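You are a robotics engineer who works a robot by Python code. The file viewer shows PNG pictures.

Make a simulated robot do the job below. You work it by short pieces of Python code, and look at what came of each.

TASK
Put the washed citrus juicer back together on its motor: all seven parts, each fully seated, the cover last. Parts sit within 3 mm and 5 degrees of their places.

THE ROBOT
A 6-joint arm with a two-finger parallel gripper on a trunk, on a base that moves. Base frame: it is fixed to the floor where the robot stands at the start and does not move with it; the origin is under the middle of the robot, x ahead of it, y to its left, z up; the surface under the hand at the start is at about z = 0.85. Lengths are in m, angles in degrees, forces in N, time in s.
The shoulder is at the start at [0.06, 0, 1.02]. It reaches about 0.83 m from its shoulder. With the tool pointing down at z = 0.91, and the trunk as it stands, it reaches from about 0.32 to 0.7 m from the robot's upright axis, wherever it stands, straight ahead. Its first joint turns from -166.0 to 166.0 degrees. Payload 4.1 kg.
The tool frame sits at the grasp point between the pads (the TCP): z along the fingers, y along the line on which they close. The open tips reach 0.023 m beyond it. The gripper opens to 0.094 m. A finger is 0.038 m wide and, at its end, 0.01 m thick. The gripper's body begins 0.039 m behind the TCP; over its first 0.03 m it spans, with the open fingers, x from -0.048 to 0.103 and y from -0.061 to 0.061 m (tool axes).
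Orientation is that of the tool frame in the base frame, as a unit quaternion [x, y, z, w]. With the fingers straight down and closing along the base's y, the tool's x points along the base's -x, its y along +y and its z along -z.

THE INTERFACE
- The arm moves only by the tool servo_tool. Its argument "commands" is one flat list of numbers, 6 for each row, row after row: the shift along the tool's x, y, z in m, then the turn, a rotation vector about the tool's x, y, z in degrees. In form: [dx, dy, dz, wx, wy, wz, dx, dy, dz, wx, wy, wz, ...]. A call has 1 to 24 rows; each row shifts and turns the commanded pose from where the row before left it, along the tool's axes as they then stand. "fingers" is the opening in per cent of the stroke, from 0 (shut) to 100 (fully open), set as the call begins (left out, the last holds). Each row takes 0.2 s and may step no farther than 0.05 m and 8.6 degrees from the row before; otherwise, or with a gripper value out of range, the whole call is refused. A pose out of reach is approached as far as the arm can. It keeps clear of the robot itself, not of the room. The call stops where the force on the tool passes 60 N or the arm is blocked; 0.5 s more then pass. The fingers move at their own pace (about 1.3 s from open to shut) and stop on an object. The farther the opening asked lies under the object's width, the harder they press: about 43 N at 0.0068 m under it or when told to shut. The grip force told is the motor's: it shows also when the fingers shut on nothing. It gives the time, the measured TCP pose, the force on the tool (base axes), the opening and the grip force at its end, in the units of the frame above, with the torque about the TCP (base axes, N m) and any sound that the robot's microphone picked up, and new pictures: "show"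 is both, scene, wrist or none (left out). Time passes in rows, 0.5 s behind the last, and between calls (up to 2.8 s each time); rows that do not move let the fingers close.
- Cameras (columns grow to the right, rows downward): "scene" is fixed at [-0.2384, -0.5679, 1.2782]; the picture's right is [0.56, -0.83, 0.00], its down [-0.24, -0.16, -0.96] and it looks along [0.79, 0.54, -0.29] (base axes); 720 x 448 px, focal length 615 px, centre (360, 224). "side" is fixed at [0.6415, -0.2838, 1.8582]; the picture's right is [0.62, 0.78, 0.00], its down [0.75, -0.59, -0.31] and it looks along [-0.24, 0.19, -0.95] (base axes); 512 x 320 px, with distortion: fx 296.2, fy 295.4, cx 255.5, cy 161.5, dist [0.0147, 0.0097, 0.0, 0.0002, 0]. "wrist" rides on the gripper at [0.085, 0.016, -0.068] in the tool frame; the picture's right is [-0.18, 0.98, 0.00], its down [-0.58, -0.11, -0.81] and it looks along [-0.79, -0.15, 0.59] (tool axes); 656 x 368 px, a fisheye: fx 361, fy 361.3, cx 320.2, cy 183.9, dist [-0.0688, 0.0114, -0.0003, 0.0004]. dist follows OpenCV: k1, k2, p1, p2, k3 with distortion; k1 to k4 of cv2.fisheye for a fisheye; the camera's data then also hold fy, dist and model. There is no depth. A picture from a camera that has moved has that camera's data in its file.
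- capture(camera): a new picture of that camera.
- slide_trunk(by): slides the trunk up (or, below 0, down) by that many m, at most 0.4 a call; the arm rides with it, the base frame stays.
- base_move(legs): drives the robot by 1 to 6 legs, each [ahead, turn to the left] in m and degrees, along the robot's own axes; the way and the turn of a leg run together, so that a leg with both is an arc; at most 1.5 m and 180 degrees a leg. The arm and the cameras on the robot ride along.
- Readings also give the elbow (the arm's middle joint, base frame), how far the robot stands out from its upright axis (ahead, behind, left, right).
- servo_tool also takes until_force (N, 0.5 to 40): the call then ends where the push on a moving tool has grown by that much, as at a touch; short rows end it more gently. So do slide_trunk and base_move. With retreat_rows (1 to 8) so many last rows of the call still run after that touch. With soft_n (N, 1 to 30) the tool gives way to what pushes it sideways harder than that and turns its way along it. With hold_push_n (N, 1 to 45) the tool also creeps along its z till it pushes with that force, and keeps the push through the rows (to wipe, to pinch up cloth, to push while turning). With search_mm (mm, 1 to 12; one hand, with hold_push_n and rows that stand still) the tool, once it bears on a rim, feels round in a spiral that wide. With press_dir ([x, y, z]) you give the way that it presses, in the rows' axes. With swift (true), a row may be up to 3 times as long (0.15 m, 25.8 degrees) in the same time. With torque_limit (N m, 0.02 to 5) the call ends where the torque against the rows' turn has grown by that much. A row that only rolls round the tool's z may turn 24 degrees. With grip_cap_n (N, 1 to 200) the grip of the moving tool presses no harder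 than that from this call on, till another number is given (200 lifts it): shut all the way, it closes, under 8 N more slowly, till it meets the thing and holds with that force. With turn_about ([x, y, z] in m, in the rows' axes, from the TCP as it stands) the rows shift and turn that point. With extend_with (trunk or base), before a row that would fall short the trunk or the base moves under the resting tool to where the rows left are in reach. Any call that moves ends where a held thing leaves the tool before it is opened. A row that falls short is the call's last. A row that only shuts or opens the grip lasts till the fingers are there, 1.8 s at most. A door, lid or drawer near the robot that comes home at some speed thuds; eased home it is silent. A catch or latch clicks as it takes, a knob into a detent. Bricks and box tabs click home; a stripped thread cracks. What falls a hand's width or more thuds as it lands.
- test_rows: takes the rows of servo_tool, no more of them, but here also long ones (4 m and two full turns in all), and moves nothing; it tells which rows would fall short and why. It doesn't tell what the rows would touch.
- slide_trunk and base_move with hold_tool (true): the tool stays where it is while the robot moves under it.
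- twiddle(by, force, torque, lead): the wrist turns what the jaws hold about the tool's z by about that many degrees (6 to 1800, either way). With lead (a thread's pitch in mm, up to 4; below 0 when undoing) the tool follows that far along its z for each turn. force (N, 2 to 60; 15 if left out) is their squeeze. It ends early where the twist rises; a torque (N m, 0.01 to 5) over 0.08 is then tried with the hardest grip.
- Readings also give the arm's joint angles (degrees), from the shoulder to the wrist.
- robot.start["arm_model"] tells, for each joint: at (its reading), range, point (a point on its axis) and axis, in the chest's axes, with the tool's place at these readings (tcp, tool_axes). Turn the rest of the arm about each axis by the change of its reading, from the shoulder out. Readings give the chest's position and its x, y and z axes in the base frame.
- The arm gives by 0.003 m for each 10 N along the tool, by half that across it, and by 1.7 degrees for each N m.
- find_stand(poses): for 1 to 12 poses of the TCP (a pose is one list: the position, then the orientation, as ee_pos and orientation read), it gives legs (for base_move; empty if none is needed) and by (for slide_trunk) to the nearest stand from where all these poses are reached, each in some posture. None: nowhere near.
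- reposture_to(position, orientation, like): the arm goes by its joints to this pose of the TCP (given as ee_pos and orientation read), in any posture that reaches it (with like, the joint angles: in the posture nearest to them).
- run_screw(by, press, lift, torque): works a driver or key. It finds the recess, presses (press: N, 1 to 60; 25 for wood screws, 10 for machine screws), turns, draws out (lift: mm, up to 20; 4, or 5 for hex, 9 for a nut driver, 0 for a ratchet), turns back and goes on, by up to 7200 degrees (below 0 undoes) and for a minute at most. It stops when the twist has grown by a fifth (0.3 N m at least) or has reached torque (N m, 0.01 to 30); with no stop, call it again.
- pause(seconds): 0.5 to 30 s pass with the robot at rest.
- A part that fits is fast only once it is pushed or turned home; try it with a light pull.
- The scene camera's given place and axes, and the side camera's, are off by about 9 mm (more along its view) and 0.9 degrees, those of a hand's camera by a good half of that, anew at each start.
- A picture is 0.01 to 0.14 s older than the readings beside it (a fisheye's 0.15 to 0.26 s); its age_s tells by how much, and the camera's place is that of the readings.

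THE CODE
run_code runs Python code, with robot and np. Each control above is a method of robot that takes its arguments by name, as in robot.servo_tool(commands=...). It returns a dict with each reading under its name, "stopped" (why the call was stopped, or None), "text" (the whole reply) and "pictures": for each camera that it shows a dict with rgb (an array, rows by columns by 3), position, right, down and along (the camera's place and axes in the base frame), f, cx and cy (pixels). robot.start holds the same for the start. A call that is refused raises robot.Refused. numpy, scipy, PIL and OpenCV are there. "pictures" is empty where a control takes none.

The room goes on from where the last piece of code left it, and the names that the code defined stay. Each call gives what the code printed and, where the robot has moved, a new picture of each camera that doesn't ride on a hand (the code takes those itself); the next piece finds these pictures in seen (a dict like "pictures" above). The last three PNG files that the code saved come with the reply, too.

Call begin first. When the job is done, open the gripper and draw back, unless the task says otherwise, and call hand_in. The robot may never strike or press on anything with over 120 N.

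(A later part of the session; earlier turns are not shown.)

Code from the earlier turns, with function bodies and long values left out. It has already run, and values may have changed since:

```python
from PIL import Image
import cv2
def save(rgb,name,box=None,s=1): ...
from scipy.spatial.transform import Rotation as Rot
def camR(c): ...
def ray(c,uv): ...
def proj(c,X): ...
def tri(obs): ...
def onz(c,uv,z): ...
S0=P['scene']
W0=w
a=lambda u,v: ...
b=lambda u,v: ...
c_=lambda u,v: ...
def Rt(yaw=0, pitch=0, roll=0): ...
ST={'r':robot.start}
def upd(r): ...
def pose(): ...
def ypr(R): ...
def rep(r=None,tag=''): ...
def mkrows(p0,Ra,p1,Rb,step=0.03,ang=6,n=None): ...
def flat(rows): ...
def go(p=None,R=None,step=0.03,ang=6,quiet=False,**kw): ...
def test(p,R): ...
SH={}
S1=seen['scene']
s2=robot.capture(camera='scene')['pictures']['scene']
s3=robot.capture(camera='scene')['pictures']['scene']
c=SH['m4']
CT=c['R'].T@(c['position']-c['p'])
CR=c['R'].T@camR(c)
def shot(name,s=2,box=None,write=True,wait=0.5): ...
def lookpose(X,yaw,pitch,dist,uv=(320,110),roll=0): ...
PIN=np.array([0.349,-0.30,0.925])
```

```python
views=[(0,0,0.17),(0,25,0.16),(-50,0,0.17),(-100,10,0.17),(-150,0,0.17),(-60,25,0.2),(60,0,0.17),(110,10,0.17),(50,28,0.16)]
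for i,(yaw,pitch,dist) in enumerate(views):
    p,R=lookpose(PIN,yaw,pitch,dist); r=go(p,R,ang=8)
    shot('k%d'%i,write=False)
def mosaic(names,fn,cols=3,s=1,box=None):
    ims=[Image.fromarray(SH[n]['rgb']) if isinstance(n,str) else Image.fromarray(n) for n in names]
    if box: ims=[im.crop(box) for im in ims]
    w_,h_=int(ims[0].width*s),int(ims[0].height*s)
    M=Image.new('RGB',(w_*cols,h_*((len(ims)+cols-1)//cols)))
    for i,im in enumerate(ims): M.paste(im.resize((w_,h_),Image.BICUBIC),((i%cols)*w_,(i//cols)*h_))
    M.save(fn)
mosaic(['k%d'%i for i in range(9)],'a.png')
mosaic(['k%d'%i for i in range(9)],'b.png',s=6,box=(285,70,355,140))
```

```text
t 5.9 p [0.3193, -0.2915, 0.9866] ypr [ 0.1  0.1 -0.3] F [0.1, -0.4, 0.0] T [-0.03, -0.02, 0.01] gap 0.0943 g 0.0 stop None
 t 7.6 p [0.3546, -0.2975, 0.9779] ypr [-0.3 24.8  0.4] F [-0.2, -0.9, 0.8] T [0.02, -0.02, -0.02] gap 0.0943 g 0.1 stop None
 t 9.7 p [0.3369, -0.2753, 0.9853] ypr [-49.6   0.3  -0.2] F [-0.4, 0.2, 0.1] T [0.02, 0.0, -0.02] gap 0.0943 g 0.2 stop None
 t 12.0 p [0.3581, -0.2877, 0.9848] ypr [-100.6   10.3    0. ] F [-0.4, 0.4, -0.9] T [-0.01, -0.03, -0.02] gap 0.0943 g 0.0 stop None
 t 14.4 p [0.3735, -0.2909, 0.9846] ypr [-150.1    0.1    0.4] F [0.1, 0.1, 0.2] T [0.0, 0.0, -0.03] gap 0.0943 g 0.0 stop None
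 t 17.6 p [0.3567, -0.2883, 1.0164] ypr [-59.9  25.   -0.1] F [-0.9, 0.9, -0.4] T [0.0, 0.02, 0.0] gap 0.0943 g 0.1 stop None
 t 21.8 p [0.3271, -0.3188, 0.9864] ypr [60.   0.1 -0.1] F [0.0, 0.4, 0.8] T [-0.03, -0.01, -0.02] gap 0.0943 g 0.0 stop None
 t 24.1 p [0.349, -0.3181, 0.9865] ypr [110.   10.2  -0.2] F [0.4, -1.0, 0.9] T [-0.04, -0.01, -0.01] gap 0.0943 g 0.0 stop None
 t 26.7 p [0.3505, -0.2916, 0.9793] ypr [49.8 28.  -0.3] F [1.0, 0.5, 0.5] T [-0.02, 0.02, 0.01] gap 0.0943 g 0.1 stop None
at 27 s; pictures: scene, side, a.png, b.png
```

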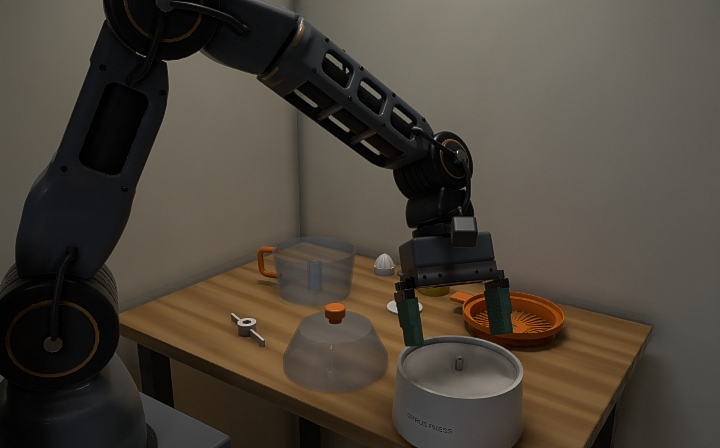

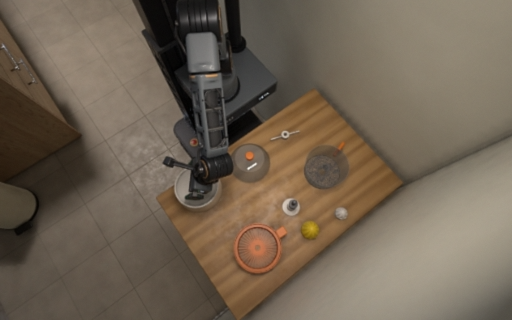

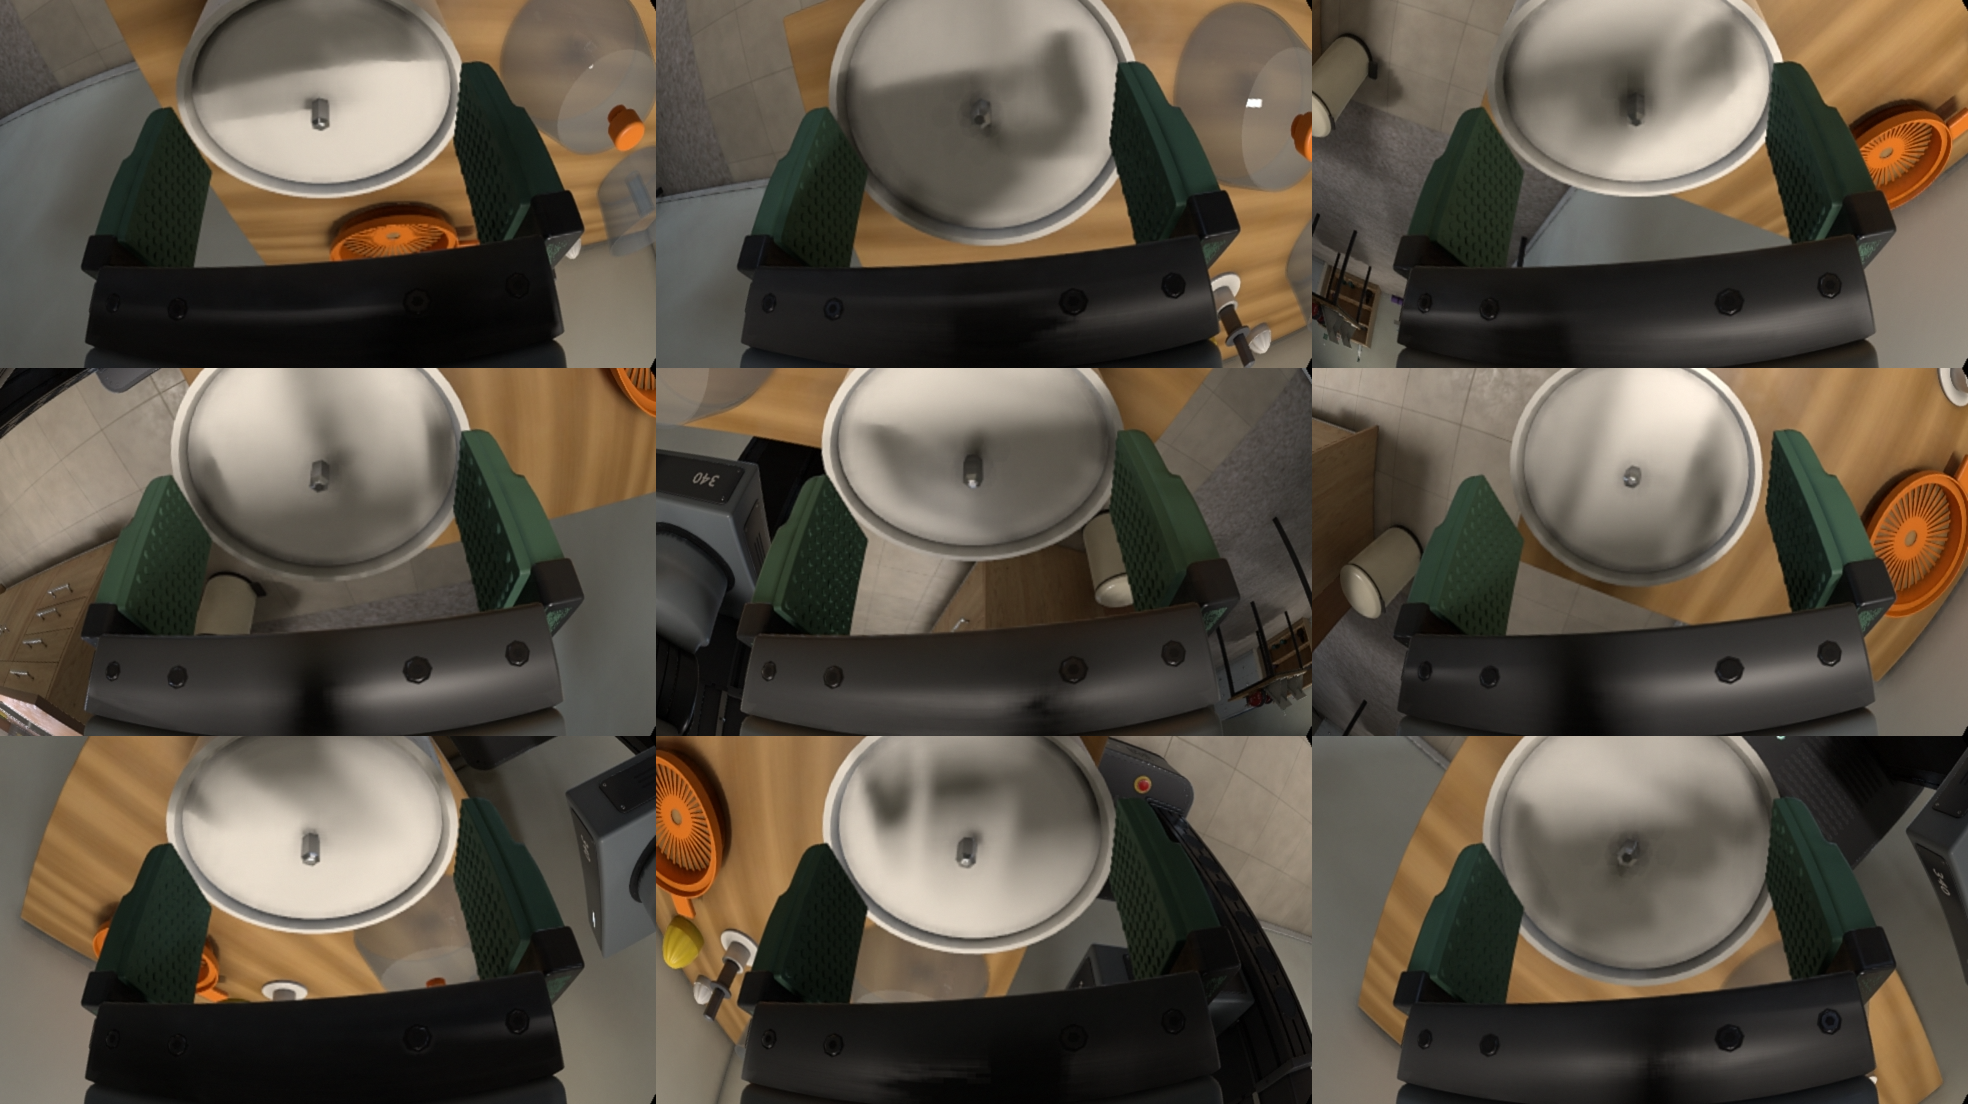

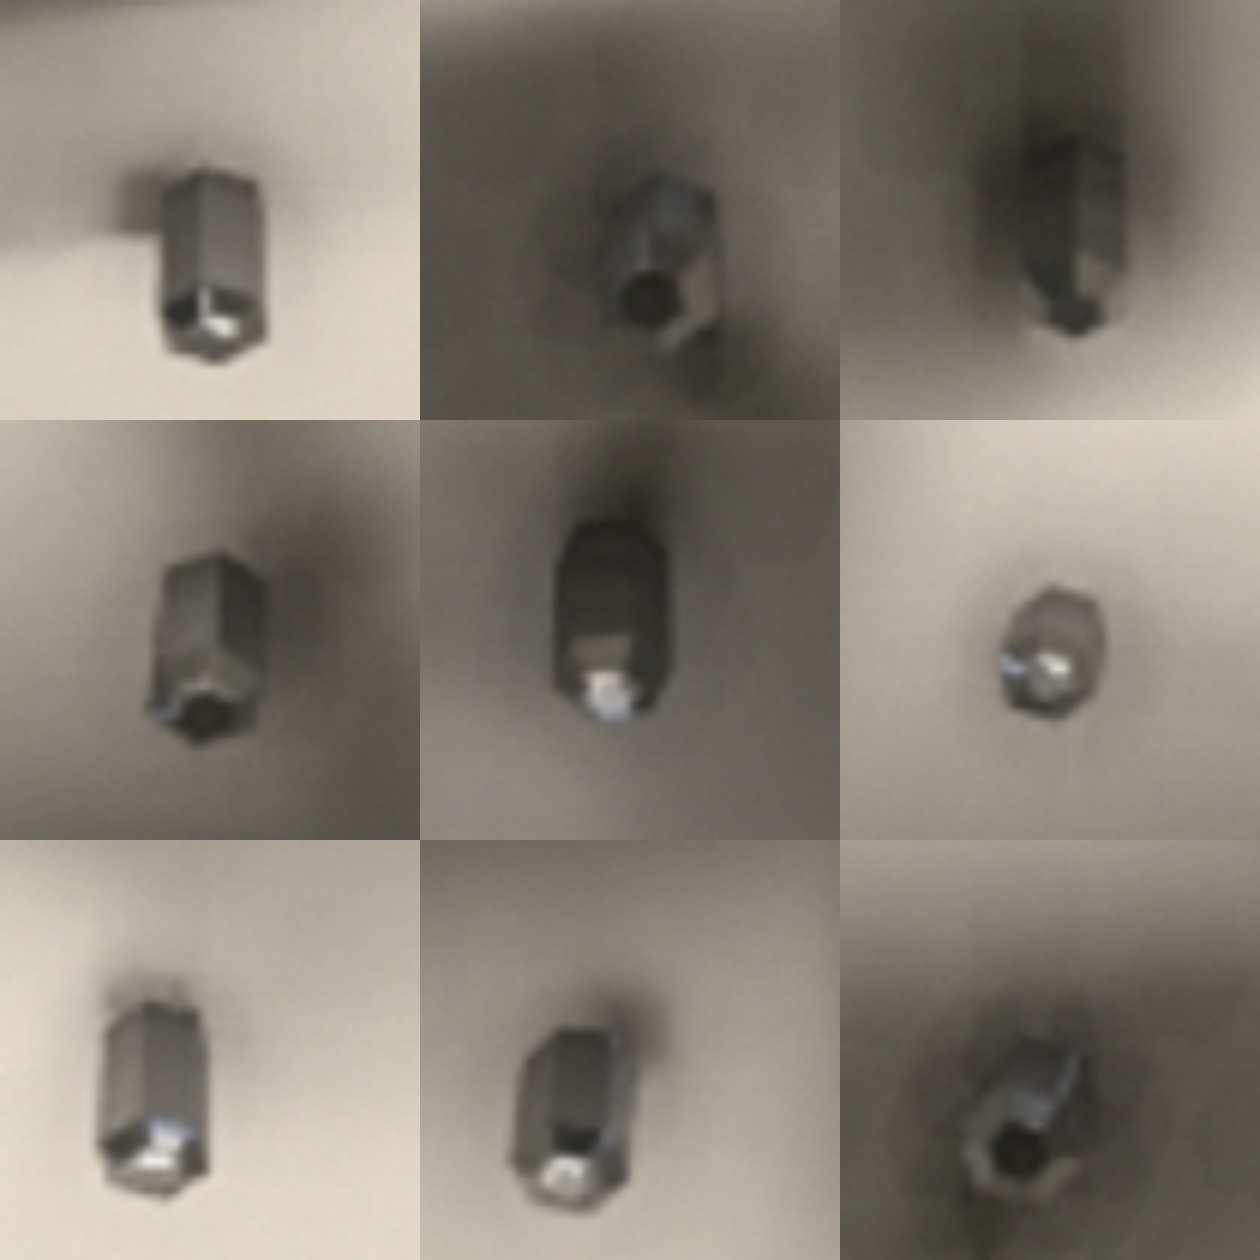

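```python
from scipy.optimize import least_squares
from scipy.ndimage import map_coordinates, gaussian_filter
tips=[(215,328),(230,298),(233,315),(205,295),(188,275),(209,252),(152,320),(143,337),(178,312)]
tips=[(285+x/6-.5,70+y/6-.5) for x,y in tips]
def corr(c,d):
    R=camR(c); c2=dict(c); c2['position']=np.array(c['position'])+R@d[:3]
    R2=R@Rot.from_rotvec(d[3:6]).as_matrix(); c2['right'],c2['down'],c2['along']=R2.T
    return c2
def res(x):
    out=[(proj(corr(SH['k%d'%i],x[3:]),x[:3])[0]-tips[i]) for i in range(9)]
    return np.r_[np.ravel(out),x[3:6]/0.004*0.5,x[6:9]/np.radians(0.5)*0.5]
s=least_squares(res,np.r_[PIN,np.zeros(6)],x_scale=0.001)
print(s.x,np.degrees(s.x[6:]));print(s.fun.round(1))
print(np.sqrt(np.diag(np.linalg.inv(s.jac.T@s.jac)))*0.5)
DW=s.x[3:]; PIN=s.x[:3]
save(SH['k3']['rgb'],'a.png',(150,0,500,240),5)
for i in range(9):
    c=SH['k%d'%i]; print(c['R'].T@(c['position']-c['p']), np.degrees(Rot.from_matrix(CR.T@c['R'].T@camR(c)).as_rotvec()))
```

```text
[ 0.3515 -0.2986  0.9339  0.0001  0.0008 -0.0032 -0.0015  0.005  -0.0116] [-0.0835  0.2846 -0.6672]
[-1.  -1.1 -0.6  0.7 -0.6 -2.4  0.8 -1.7  1.7  0.8 -0.4  0.1  0.5  2.9
  1.   0.8 -1.3  0.   0.   0.1 -0.4 -0.1  0.3 -0.7]
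[0.0001 0.0001 0.0005 0.0009 0.0011 0.0037 0.0056 0.0057 0.0084]
[ 0.0849  0.0148 -0.0694] [-0.1476  0.1621  0.1027]
[ 0.0854  0.0166 -0.066 ] [-0.1159 -0.0321 -0.1328]
[ 0.0847  0.0157 -0.0676] [-0.1011  0.0747  0.0214]
[ 0.0863  0.0155 -0.0685] [-0.0358  0.1362  0.0573]
[ 0.0852  0.0164 -0.0673] [-0.1558  0.0581 -0.0654]
[ 0.085   0.0139 -0.0688] [ 0.0874  0.1832 -0.2465]
[ 0.0858  0.0151 -0.0675] [-0.0556  0.0464 -0.0829]
[ 0.0862  0.0169 -0.068 ] [-0.0943  0.0417 -0.0269]
[ 0.0861  0.0166 -0.0679] [-0.1373  0.0956 -0.0317]
at 27 s; pictures: a.png
```

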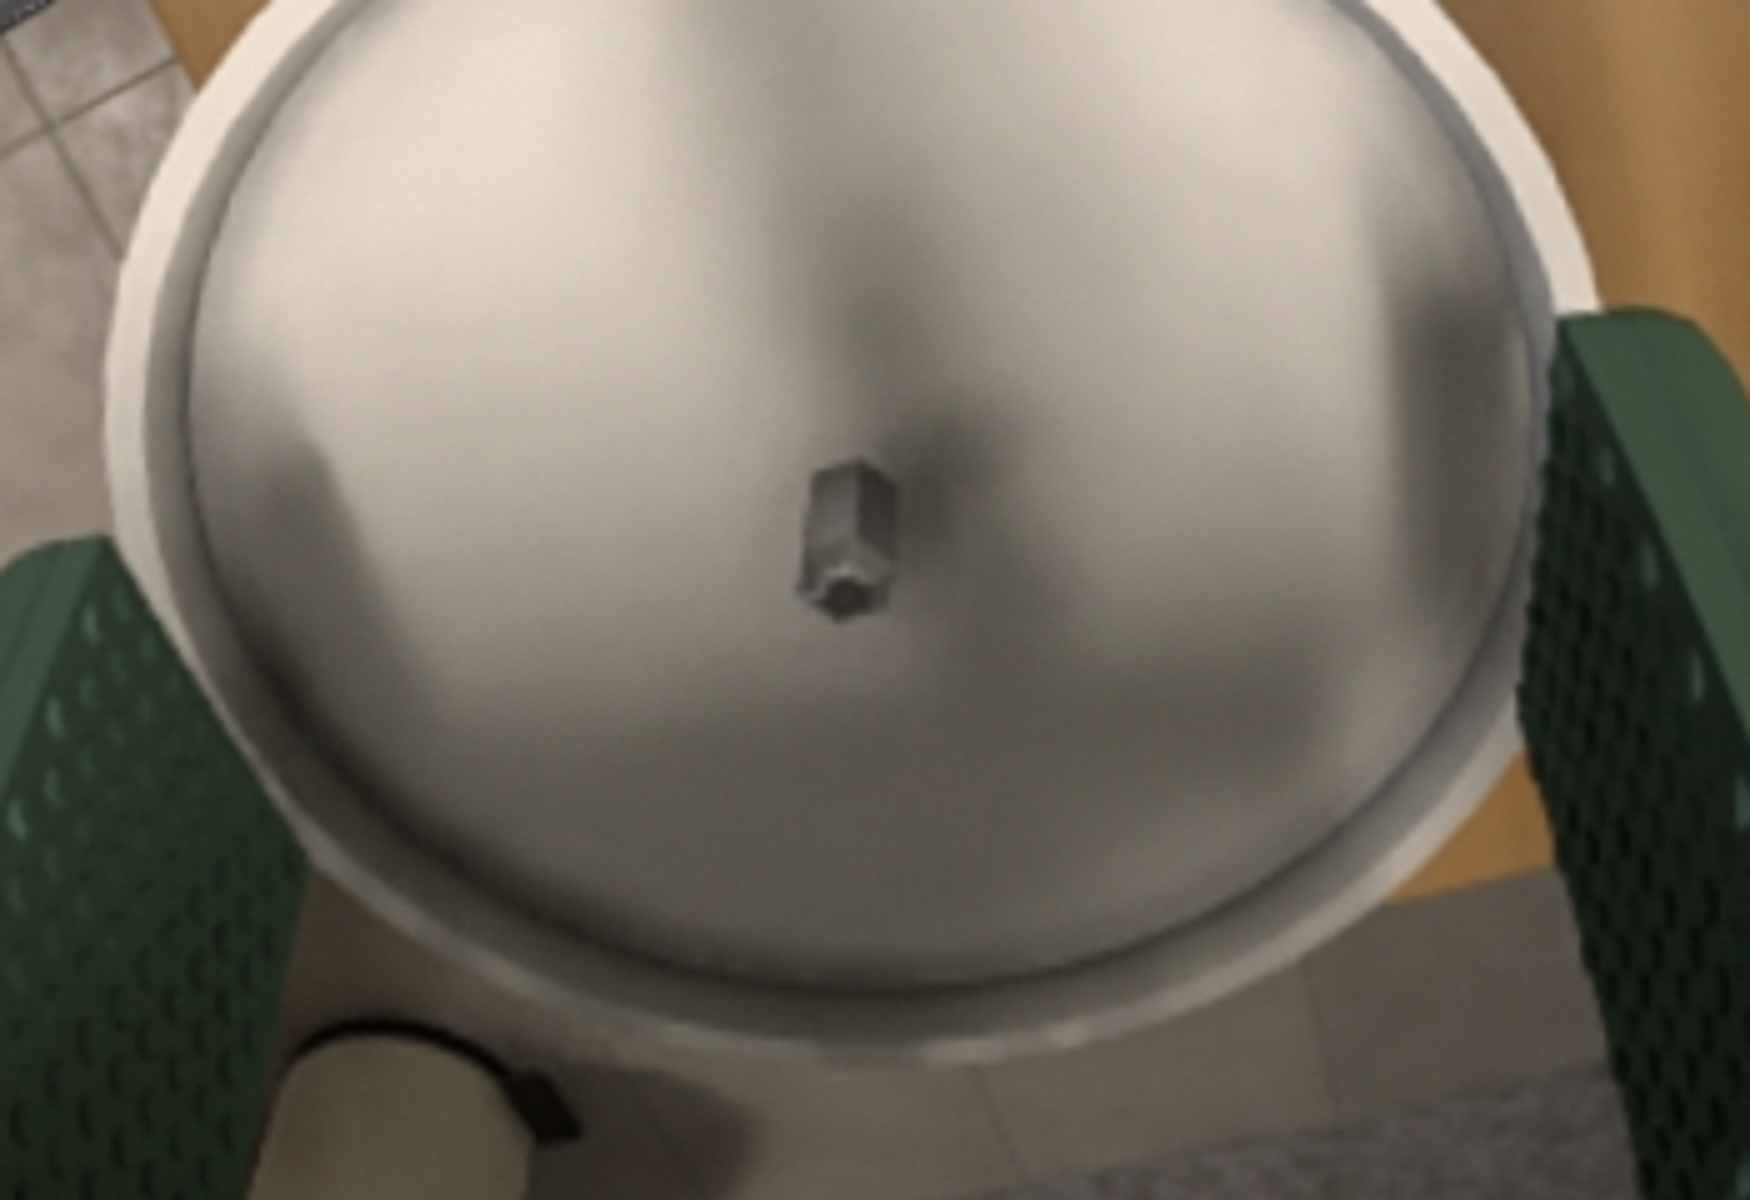

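```python
ks=['k%d'%i for i in range(9)]
CT=np.array([0.0855,0.0157,-0.0678])
CR=Rot.from_matrix([SH[k]['R'].T@camR(SH[k]) for k in ks]).mean().as_matrix()
def mix(c,wp,wr):
    c2=dict(c); pos=c['p']+c['R']@CT; R=c['R']@CR
    c2['position']=wp*pos+(1-wp)*np.array(c['position'])
    Rc=camR(c); R2=Rc@Rot.from_rotvec(wr*Rot.from_matrix(Rc.T@R).as_rotvec()).as_matrix()
    c2['right'],c2['down'],c2['along']=R2.T
    return c2
for wp,wr in [(0,0),(1,1),(1,0),(0,1),(.5,.5),(.5,0)]:
    def res(x):
        out=[(proj(corr(mix(SH['k%d'%i],wp,wr),x[3:]),x[:3])[0]-tips[i]) for i in range(9)]
        return np.r_[np.ravel(out),x[3:6]/0.004*0.5,x[6:9]/np.radians(0.5)*0.5]
    s=least_squares(res,np.r_[PIN,np.zeros(6)],x_scale=0.001)
    print(wp,wr,s.x[:6],np.degrees(s.x[6:]),np.sqrt(np.mean(s.fun[:18]**2)))
for i in range(4):
    c=shot('t%d'%i,write=False); print(c['p'],c['position'],c['along'],ST['r']['orientation'],ST['r']['joint angles'],ST['r']['chest position'],ST['r']['robot x, y, heading'])
for i in range(1,4):
    g0=cv2.cvtColor(SH['t0']['rgb'],cv2.COLOR_RGB2GRAY)[:230,160:450].astype(np.float32); g1=cv2.cvtColor(SH['t%d'%i]['rgb'],cv2.COLOR_RGB2GRAY)[:230,160:450].astype(np.float32)
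    print(cv2.findTransformECC(g0,g1,np.eye(2,3,dtype=np.float32),cv2.MOTION_TRANSLATION)[1][:,2])
```

```text
0 0 [ 0.3515 -0.2986  0.9339  0.0001  0.0008 -0.0032] [-0.0835  0.2846 -0.6671] 1.2576541101866374
1 1 [ 0.3517 -0.2982  0.9328  0.0056 -0.0027 -0.0086] [-1.3355 -1.4376 -0.8803] 1.3843861535988369
1 0 [ 0.3518 -0.2982  0.9335  0.0063 -0.0034 -0.01  ] [-1.7802 -1.6564 -0.9198] 1.4272569269240025
0 1 [ 0.3514 -0.2986  0.9333 -0.0007  0.0017 -0.0024] [ 0.3702  0.5554 -0.6175] 1.2476893009179357
0.5 0.5 [ 0.3516 -0.2984  0.9333  0.0029 -0.0013 -0.0041] [-0.7209 -0.6181 -0.789 ] 1.1910742265341485
0.5 0 [ 0.3516 -0.2984  0.9337  0.0032 -0.0016 -0.0048] [-0.9483 -0.7403 -0.8106] 1.2147719270671173
[ 0.3497 -0.292   0.9794] [ 0.3084 -0.3149  1.0797] [ 0.3873  0.2266 -0.8937] [-0.409, 0.88, -0.103, -0.219] [33.6, 16.2, 0.0, 110.8, -32.4, 60.6, -65.4] [0.0009, 0.0011, 1.0201] [-0.0023, -0.0019, -0.2]
[ 0.3497 -0.292   0.9794] [ 0.3084 -0.315   1.0797] [ 0.3874  0.2266 -0.8937] [-0.409, 0.88, -0.103, -0.219] [33.6, 16.2, 0.0, 110.8, -32.4, 60.6, -65.4] [0.0009, 0.0011, 1.0201] [-0.0023, -0.0019, -0.2]
[ 0.3497 -0.292   0.9794] [ 0.3084 -0.315   1.0797] [ 0.3873  0.2266 -0.8937] [-0.409, 0.88, -0.103, -0.219] [33.6, 16.2, 0.0, 110.8, -32.4, 60.6, -65.4] [0.0009, 0.0011, 1.0201] [-0.0023, -0.0019, -0.2]
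[ 0.3497 -0.292   0.9794] [ 0.3084 -0.315   1.0797] [ 0.3873  0.2266 -0.8937] [-0.409, 0.88, -0.103, -0.219] [33.6, 16.2, 0.0, 110.8, -32.4, 60.6, -65.4] [0.0009, 0.0011, 1.0201] [-0.0023, -0.0019, -0.2]
[ 0.0056 -0.0121]
[0.0127 0.0283]
[0.0006 0.0087]
at 29 s; pictures: scene, side
```

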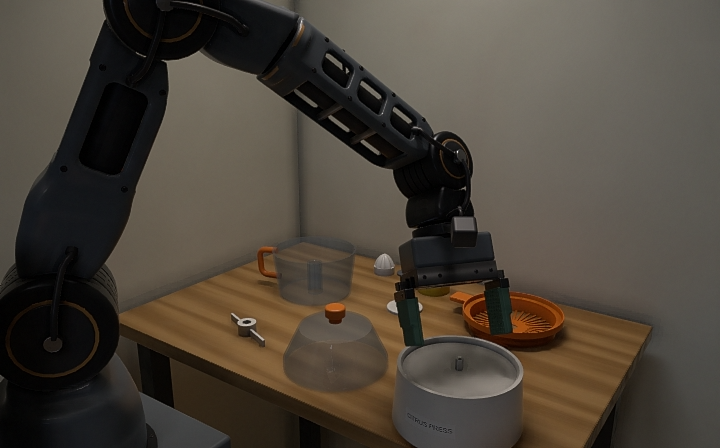

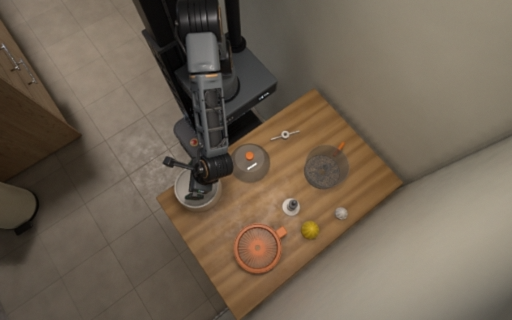

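```python
r=go([0.38,-0.2,1.06],Rt(10,10),ang=8)
r=go([0.38,0.06,1.04],Rt(0,15),ang=8)
WIP=np.array([0.376,0.061,0.868])
p,R=lookpose(WIP,0,22,0.16); print(p); r=go(p,R); shot('w0')
p,R=lookpose(WIP,0,0,0.16); print(p); r=go(p,R); shot('w1')
r=go([0.40,0.06,1.03],Rt(0,0))
JUG=np.array([0.561,0.076,0.905])
p,R=lookpose(JUG,0,5,0.22); print(p); r=go(p,R); shot('j0');
```

```text
t 31.0 p [0.3785, -0.1977, 1.0603] ypr [10.5 10.1  0.2] F [-0.5, 0.8, 0.4] T [0.0, -0.01, 0.01] gap 0.0943 g 0.1 stop None
 t 33.3 p [0.3805, 0.0601, 1.0378] ypr [ 0.1 14.8 -0.2] F [-0.6, 0.2, 1.2] T [0.01, -0.01, 0.01] gap 0.0943 g 0.1 stop None
[0.3769 0.0651 0.9228]
 t 34.5 p [0.3746, 0.0633, 0.9248] ypr [-0.6 22.  -0.1] F [0.3, -0.7, 0.4] T [0.04, 0.0, 0.0] gap 0.0943 g 0.1 stop None
[0.3563 0.0651 0.9191]
 t 36.2 p [0.3595, 0.0659, 0.9188] ypr [0.1 0.1 0.3] F [0.5, 0.0, -0.8] T [-0.02, 0.02, 0.02] gap 0.0943 g 0.1 stop None
 t 38.0 p [0.4008, 0.0577, 1.0286] ypr [ 0.  -0.1  0. ] F [0.6, 0.6, -0.5] T [-0.01, -0.01, 0.03] gap 0.0943 g 0.1 stop None
[0.5105 0.0875 1.0055]
 t 39.3 p [0.5114, 0.0888, 1.0043] ypr [ 0.2  5.2 -0.1] F [-0.3, -0.5, 0.1] T [-0.01, -0.02, 0.01] gap 0.0943 g 0.1 stop None
at 40 s; pictures: scene, side, w0.png, w1.png, j0.png
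```

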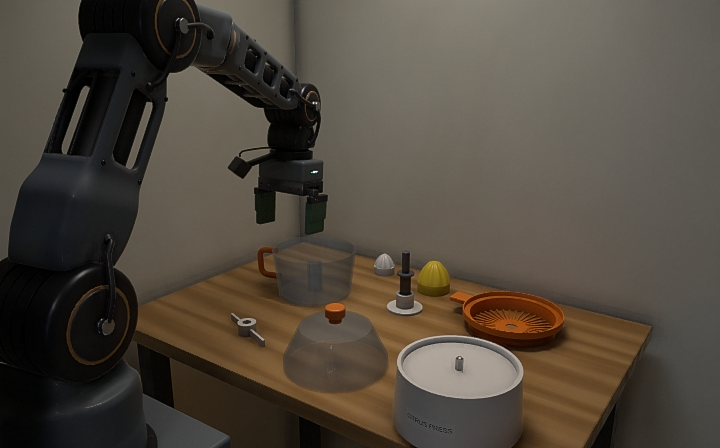

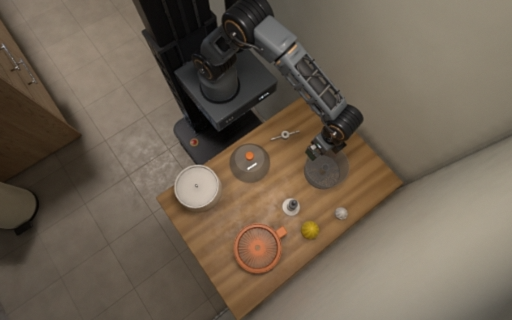

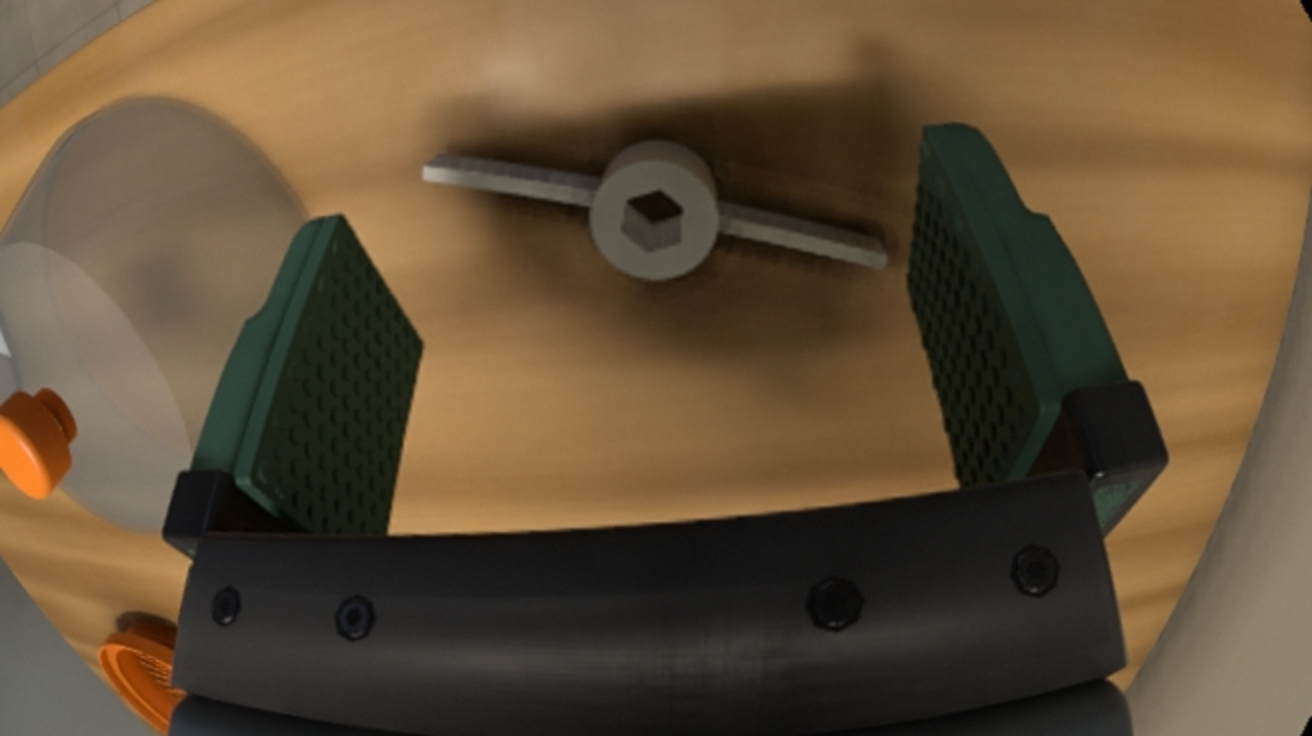

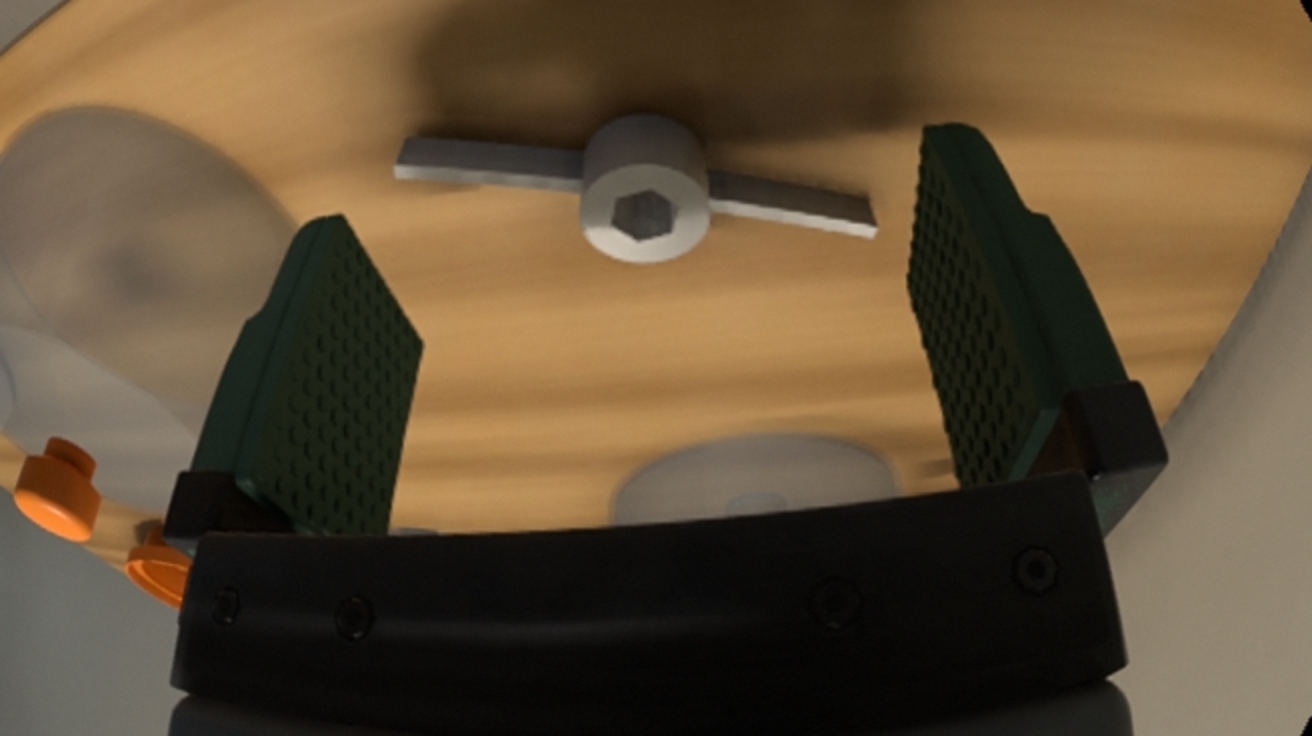

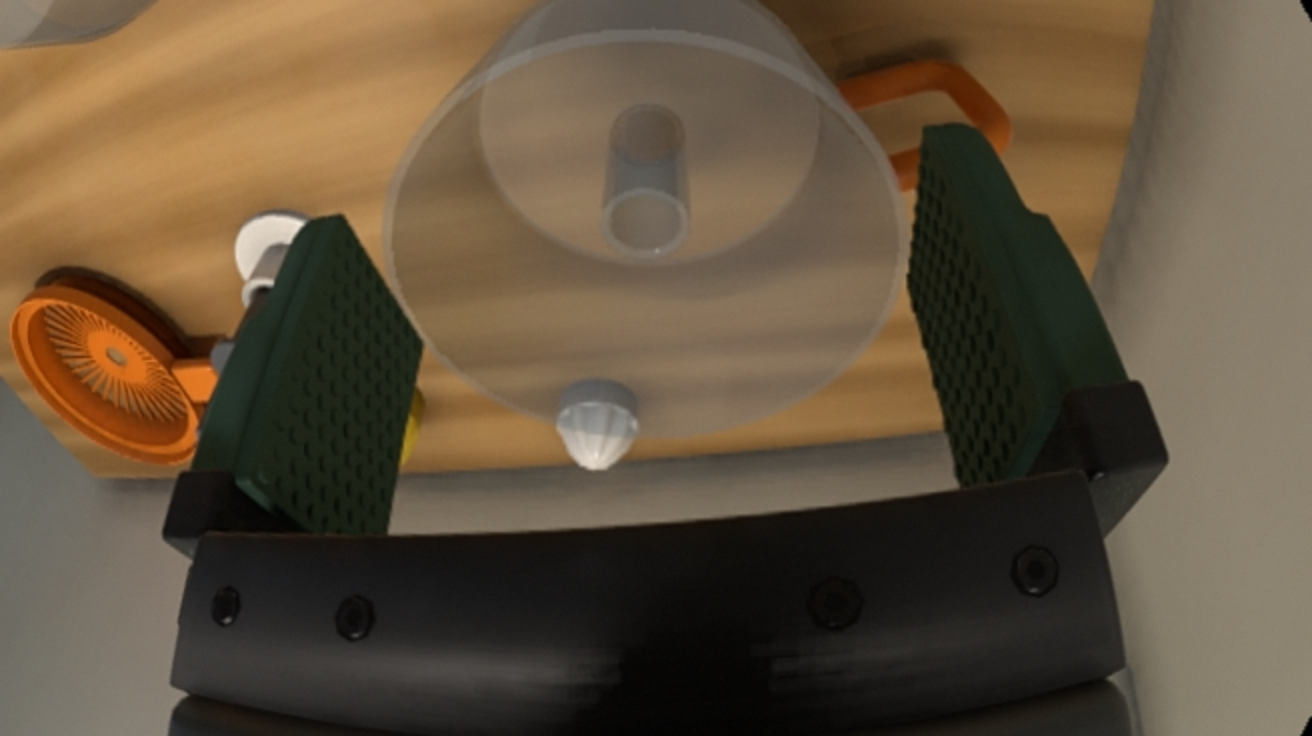

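```python
p,R=lookpose(JUG,0,25,0.21); print(p); r=go(p,R); shot('j1',write=False)
p,R=lookpose(JUG,70,10,0.22); print(p); r=go(p,R,ang=8); shot('j2',write=False)
p,R=lookpose(JUG,-60,10,0.22); print(p); r=go(p,R,ang=8); shot('j3',write=False)
SP=np.array([0.59,-0.092,0.945])
p,R=lookpose(SP,-60,0,0.15,uv=(320,130)); p[2]=max(p[2],0.99); print(p); r=go(p,R,ang=8); shot('s0',write=False)
p,R=lookpose(SP,0,0,0.15,uv=(320,130)); p[2]=max(p[2],0.99); print(p); r=go(p,R,ang=8); shot('s1',write=False)
p,R=lookpose(SP,0,25,0.15,uv=(320,110)); p[2]=max(p[2],0.99); print(p); r=go(p,R,ang=8); shot('s2',write=False)
p,R=lookpose(SP,70,10,0.15,uv=(320,110)); p[2]=max(p[2],0.99); print(p); r=go(p,R,ang=8); shot('s3',write=False)
mosaic(['j0','j1','j2','j3'],'a.png',cols=2,s=1.5)
mosaic(['s0','s1','s2','s3'],'b.png',cols=2,s=1.5)
mosaic(['s0','s1','s2','s3'],'c.png',cols=4,s=5,box=(275,0,375,170))
```

```text
[0.5507 0.0863 1.0072]
 t 41.0 p [0.5479, 0.0868, 1.0087] ypr [ 0.2 25.1 -0.1] F [0.0, 0.0, -0.3] T [0.01, -0.02, -0.02] gap 0.0943 g 0.0 stop None
[0.5359 0.0409 1.0096]
 t 43.7 p [0.5374, 0.0407, 1.0108] ypr [69.8  9.9 -0.2] F [-0.4, 0.2, 0.0] T [0.02, 0.01, 0.01] gap 0.0943 g 0.1 stop None
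[0.5502 0.1178 1.0096]
 t 48.0 p [0.5498, 0.1163, 1.009] ypr [-60.1  10.1   0.3] F [0.3, 0.4, 0.2] T [-0.02, 0.02, -0.02] gap 0.0943 g 0.1 stop None
[ 0.5839 -0.0735  0.99  ]
 t 50.3 p [0.5857, -0.0731, 0.992] ypr [-59.7   0.   -0.2] F [0.1, 0.0, -0.2] T [0.01, -0.02, 0.0] gap 0.0943 g 0.2 stop None
[ 0.5709 -0.088   0.99  ]
 t 52.7 p [0.5692, -0.0878, 0.9899] ypr [-0.1 -0.1 -0.2] F [0.9, -0.1, -0.5] T [0.02, 0.0, 0.01] gap 0.0943 g 0.0 stop None
[ 0.5966 -0.0891  0.9901]
 t 54.4 p [0.5972, -0.0879, 0.9904] ypr [-0.1 25.2 -0.2] F [-0.3, 0.8, -0.1] T [-0.02, -0.05, -0.01] gap 0.0943 g 0.0 stop None
[ 0.5855 -0.096   0.9903]
 t 57.1 p [0.5857, -0.096, 0.9902] ypr [70.1 10.1  0.1] F [-0.5, -0.3, -0.9] T [0.0, 0.02, -0.03] gap 0.0943 g 0.1 stop None
at 58 s; pictures: scene, side, a.png, b.png, c.png
```

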